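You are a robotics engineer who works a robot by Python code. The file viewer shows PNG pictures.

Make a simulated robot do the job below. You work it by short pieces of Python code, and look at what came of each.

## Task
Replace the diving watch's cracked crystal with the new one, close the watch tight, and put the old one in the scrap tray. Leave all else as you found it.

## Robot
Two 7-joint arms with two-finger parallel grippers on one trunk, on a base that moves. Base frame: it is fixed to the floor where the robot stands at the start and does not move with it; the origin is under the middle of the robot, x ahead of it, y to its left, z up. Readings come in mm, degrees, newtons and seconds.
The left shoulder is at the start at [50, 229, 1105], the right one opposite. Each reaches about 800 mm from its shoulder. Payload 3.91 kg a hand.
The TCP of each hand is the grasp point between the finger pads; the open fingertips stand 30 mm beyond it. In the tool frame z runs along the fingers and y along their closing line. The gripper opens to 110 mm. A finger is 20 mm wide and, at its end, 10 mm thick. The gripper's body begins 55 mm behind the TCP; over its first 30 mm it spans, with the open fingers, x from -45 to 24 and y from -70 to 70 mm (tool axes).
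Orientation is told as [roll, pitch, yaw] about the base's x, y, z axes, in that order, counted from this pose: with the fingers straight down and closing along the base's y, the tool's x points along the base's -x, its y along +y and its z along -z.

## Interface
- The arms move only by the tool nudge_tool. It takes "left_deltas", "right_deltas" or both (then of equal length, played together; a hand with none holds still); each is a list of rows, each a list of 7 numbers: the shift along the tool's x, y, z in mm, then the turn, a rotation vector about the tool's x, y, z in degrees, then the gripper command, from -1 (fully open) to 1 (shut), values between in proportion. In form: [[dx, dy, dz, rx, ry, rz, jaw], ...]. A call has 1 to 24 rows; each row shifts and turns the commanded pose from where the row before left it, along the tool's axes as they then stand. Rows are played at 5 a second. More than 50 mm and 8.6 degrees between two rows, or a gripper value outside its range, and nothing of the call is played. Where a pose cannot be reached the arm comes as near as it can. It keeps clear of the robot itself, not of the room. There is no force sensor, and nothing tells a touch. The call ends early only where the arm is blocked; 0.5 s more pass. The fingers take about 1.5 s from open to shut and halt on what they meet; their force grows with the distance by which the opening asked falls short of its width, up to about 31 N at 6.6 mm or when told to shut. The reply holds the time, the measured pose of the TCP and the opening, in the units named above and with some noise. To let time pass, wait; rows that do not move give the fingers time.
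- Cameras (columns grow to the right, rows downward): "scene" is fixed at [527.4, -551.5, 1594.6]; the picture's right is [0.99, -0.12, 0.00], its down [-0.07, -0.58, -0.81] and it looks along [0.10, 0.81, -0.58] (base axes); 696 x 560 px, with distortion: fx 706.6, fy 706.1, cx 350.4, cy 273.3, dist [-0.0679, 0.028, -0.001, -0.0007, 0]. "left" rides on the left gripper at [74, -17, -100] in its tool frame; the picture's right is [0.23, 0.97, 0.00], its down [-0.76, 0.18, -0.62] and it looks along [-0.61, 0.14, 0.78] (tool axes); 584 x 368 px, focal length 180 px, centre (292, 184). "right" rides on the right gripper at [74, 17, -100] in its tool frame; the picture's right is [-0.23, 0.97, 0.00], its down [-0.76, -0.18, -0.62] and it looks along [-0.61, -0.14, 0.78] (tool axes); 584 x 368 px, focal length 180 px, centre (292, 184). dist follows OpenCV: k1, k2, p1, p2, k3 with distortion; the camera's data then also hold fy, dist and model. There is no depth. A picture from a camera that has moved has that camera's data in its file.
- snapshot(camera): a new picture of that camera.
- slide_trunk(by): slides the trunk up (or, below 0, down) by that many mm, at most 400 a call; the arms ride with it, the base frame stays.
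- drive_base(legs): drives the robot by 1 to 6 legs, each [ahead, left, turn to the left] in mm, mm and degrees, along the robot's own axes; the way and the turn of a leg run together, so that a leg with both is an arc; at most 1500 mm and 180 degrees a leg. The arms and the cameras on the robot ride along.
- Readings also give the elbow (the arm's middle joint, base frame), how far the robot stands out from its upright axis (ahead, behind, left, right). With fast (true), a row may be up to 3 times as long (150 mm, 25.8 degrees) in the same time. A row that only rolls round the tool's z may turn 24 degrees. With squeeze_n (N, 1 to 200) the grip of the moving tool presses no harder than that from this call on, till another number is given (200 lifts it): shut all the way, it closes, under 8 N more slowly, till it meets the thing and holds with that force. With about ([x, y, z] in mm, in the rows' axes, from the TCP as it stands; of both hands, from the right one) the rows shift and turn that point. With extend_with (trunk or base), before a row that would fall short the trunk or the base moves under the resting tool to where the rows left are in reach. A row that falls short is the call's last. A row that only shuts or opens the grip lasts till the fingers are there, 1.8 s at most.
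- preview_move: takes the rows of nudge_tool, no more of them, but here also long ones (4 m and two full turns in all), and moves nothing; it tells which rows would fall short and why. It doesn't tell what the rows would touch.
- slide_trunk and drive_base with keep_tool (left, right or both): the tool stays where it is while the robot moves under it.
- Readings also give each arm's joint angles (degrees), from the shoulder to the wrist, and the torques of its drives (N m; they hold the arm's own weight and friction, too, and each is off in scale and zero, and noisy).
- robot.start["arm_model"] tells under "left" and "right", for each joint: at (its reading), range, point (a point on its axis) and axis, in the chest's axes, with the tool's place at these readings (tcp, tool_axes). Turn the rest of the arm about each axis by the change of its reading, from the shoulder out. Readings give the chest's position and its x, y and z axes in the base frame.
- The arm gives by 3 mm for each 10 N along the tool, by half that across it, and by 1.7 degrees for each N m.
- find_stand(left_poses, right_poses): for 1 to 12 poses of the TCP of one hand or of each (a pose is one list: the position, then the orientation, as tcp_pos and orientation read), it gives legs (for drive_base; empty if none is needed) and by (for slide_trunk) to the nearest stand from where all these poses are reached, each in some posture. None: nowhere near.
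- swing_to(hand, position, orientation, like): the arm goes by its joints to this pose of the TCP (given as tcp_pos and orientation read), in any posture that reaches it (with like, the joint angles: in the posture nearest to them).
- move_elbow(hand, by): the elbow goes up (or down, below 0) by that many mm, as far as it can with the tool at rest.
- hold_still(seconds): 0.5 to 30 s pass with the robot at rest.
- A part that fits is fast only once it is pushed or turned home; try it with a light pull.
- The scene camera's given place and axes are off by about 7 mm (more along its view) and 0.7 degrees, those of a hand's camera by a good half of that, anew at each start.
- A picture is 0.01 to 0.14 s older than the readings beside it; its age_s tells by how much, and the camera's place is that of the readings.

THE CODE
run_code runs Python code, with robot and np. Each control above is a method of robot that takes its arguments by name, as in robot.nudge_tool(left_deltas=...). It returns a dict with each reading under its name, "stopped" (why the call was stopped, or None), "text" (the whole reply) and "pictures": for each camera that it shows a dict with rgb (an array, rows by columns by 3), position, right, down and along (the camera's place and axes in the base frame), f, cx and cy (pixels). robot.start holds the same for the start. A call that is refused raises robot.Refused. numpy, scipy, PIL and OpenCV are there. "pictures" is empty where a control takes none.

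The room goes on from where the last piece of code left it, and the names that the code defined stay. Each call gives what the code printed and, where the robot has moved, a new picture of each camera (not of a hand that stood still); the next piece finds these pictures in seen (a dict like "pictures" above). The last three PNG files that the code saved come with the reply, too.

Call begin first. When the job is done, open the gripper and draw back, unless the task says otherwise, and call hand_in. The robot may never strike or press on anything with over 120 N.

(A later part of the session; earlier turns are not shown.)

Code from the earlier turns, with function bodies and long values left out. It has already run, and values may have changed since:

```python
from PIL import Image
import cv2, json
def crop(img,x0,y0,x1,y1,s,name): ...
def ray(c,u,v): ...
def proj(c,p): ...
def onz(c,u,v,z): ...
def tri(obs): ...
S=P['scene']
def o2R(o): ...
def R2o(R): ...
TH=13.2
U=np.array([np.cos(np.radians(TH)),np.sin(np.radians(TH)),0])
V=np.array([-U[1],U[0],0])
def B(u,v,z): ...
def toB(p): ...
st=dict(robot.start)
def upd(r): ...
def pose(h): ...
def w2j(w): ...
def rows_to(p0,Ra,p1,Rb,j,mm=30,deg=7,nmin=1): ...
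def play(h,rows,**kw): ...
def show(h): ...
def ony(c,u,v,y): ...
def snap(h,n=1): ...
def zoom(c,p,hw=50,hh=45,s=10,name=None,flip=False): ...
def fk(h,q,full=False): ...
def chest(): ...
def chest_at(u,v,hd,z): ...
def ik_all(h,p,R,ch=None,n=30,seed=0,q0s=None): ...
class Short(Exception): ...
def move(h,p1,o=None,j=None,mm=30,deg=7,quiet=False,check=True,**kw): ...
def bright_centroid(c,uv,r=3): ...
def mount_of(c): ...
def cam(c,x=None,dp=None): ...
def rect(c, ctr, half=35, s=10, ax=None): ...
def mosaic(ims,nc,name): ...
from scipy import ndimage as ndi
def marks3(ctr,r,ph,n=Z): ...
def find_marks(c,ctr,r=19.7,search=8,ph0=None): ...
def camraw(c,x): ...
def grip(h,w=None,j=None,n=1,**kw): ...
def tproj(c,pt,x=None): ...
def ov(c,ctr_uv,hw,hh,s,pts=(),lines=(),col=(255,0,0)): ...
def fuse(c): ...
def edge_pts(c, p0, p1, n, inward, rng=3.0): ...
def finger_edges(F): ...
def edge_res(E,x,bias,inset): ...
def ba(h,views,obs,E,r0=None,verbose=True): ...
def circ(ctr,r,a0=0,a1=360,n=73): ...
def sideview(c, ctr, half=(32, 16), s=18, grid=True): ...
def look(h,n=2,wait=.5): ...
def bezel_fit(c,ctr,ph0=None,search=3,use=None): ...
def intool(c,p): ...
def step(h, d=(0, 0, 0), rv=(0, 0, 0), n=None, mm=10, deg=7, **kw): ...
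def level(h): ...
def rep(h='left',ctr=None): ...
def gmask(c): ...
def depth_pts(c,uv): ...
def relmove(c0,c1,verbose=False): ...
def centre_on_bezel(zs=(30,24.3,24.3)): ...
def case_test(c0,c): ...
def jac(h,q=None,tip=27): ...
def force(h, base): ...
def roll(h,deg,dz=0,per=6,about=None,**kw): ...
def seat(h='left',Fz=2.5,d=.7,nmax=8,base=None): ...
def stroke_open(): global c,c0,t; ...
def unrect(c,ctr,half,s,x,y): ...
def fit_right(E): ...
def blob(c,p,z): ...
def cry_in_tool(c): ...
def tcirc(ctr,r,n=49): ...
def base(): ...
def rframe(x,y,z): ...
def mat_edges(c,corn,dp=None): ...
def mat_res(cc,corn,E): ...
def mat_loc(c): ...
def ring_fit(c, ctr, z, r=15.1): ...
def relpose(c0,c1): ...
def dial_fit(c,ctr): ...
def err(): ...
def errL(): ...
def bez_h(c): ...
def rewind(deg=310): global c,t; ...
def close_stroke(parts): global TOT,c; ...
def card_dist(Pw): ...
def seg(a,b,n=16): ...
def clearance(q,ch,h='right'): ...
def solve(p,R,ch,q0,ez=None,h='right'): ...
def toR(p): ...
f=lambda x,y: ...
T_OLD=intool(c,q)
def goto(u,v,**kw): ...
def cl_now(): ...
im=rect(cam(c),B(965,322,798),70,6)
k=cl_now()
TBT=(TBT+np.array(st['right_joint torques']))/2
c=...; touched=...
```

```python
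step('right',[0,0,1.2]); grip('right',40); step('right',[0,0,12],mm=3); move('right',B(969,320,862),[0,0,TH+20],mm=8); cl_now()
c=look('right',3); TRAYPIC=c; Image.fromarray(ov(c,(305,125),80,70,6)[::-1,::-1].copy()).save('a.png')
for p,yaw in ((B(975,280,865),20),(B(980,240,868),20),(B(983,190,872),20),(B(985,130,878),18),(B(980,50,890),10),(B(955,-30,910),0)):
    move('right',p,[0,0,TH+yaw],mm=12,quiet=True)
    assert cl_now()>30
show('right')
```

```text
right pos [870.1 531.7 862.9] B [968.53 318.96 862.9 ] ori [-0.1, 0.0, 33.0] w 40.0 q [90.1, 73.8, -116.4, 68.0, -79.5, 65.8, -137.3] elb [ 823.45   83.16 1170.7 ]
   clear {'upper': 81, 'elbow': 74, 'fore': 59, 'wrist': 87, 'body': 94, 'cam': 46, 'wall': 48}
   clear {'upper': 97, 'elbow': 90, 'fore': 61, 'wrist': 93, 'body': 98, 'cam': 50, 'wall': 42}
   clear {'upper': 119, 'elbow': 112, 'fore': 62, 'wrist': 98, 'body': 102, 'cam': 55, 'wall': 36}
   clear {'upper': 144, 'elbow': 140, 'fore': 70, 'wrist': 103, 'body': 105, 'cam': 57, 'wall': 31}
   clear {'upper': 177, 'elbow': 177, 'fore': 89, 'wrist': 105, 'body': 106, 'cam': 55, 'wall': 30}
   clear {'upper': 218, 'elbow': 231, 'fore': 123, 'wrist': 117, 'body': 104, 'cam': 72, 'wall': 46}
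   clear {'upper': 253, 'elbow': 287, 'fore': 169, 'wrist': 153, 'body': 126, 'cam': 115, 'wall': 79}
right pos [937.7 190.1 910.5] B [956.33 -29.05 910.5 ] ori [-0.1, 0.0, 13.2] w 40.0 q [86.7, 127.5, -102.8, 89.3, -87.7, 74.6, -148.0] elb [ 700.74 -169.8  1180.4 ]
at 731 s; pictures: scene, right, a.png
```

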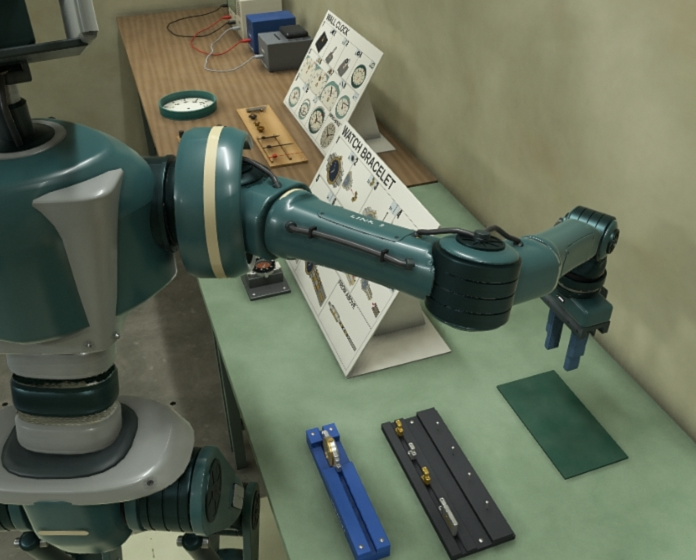

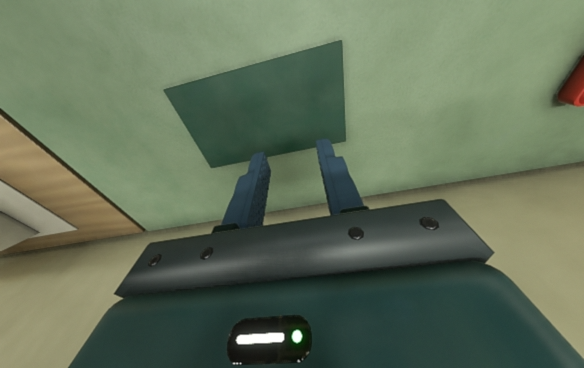

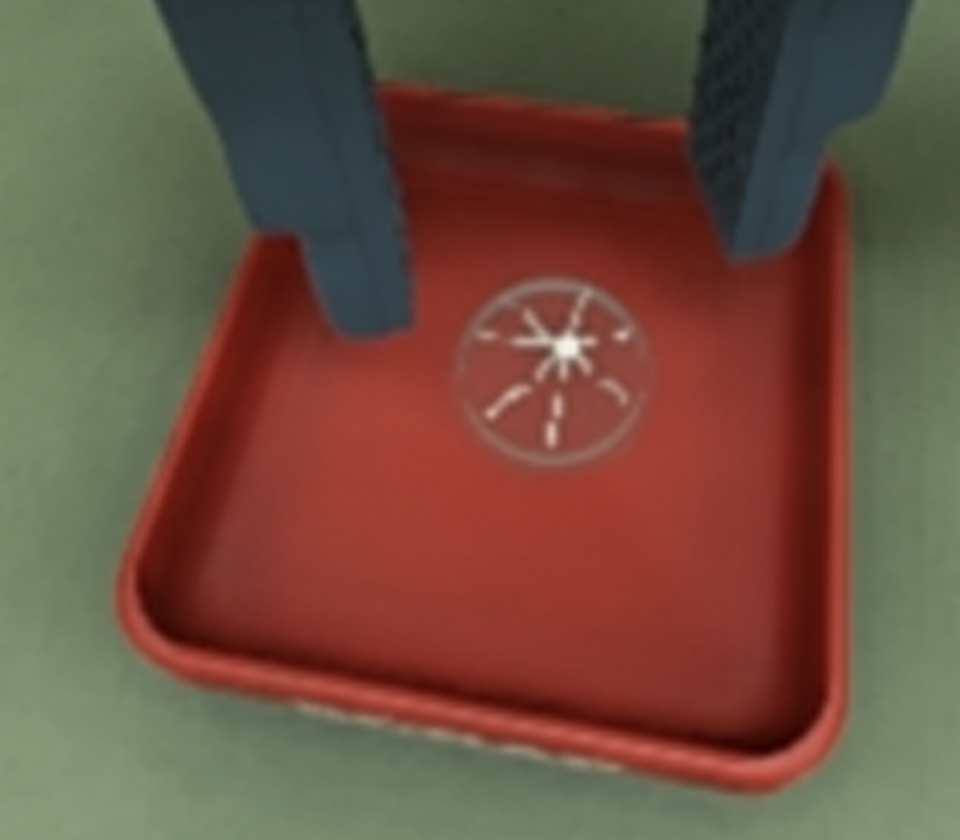

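```python
r=goto(250,35,keep_tool='right')
r=upd(robot.drive_base(legs=[[0,0,35-base()[2]]],keep_tool='right')); print(base())
move('right',B(850,-60,1020),[0,0,TH]); move('right',rframe(370,-360,1060),[0,0,TH+15])
r=upd(robot.drive_base(legs=[[-200,0,0]])); print(base())
r=upd(robot.drive_base(legs=[[0,0,-base()[2]]])); print(base())
grip('right',110); grip('left',110)
s1_=snap('scene',3); a=S['rgb'].astype(float); b=s1_['img']; b=b*a[200:,400:].mean()/b[200:,400:].mean()
d=np.clip(np.abs(ndi.gaussian_filter(a-b,(.7,.7,0)))*4,0,255).astype(np.uint8); Image.fromarray(d).resize((1044,840)).save('a.png')
crop(s1_['rgb'],220,230,500,320,5,'b.png'); show('left'); show('right')
```

```text
[247.88  36.05  70.6 ]
[247.53  35.41  35.9 ]
right pos [ 840.5  132.3 1018.8] B [ 848.5   -63.12 1018.8 ] ori [0.0, -0.1, 13.5] w 40.0 q [98.0, 75.2, -93.8, 97.7, -87.6, 93.6, -122.3] elb [ 675.6  -306.78 1188.4 ]
right pos [ 748.7  139.9 1063.3] B [ 760.86  -34.76 1063.3 ] ori [-0.2, 0.1, 28.2] w 40.0 q [101.8, 77.2, -88.5, 115.8, -81.9, 100.6, -120.1] elb [ 664.68 -314.8  1197.3 ]
[ 88.2 -78.1  35.5]
[ 82.71 -81.34  -0.7 ]
left pos [ 357.4  371.5 1071.8] B [ 432.79  280.07 1071.8 ] ori [0.1, 0.0, 12.9] w 110.2 q [109.9, 83.6, -94.0, 121.8, 100.2, -102.3, 39.7] elb [ 196.48  453.62 1192.7 ]
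right pos [ 545.  -326.  1063.6] B [ 456.16 -441.84 1063.6 ] ori [0.0, 0.3, -8.1] w 109.8 q [101.8, 77.3, -88.5, 115.7, -81.8, 100.7, -120.2] elb [ 214.85 -609.26 1194.1 ]
at 748 s; pictures: scene, right, left, a.png, b.png
```

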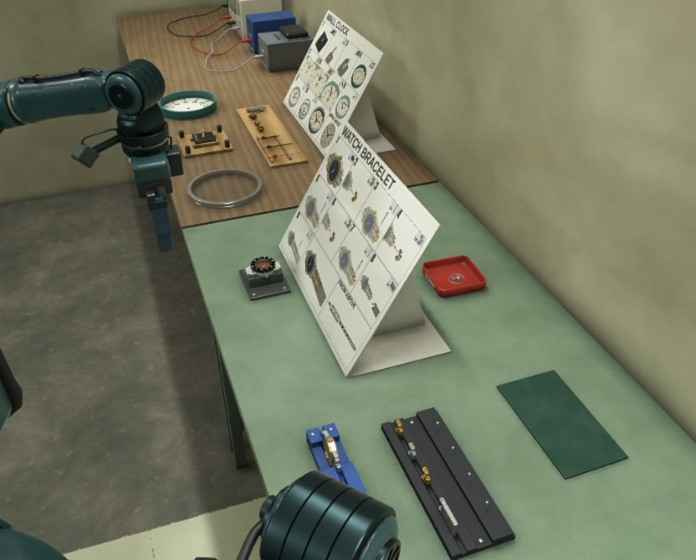

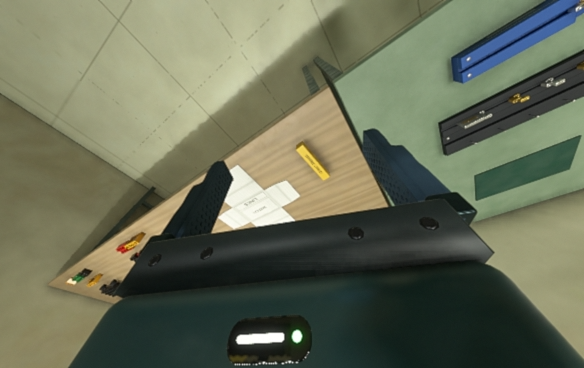

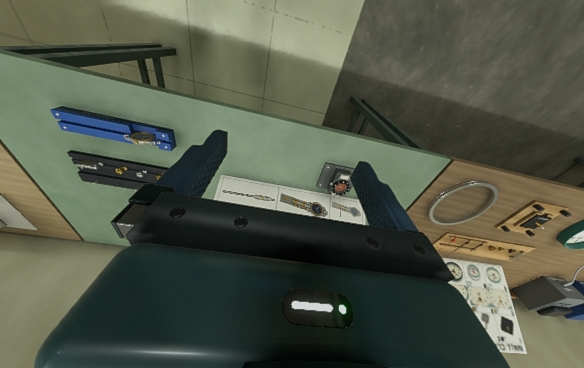

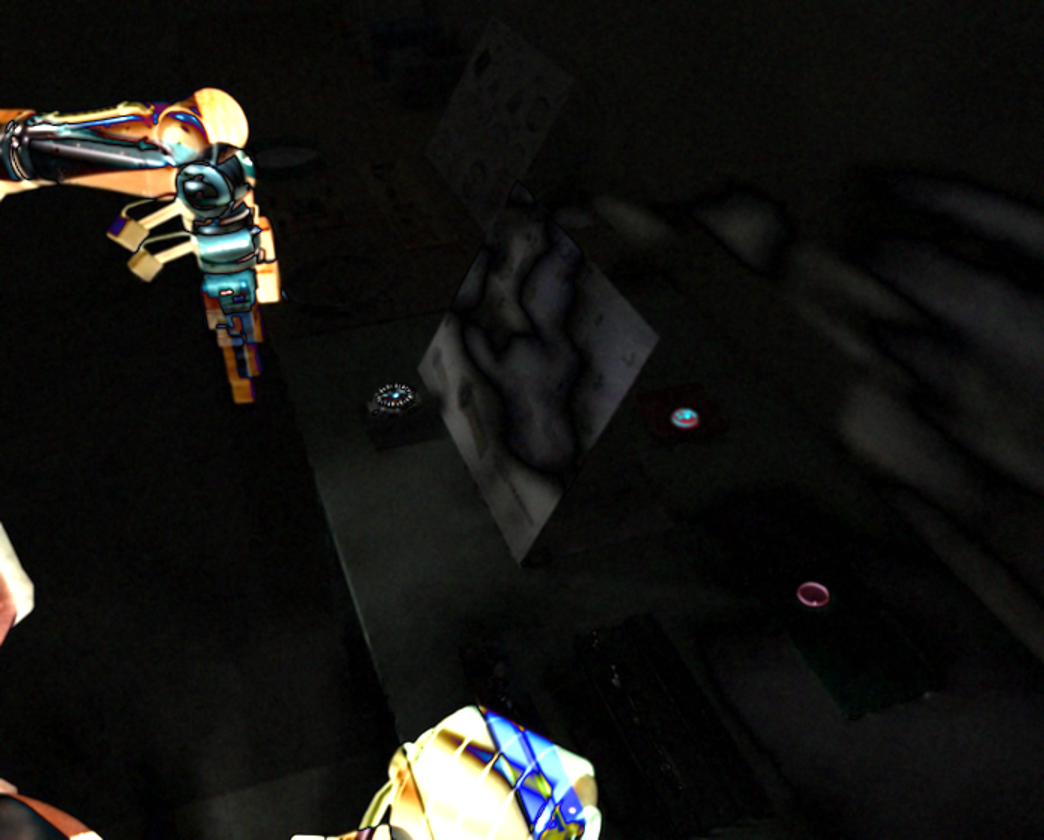

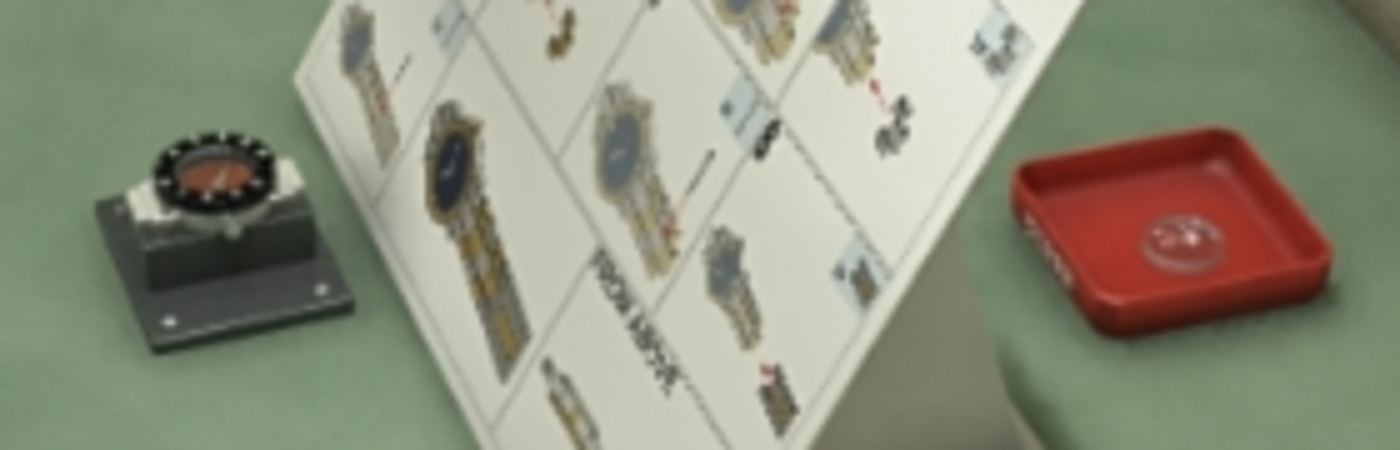

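Request:
hand_in()

```text
Handed in.
```

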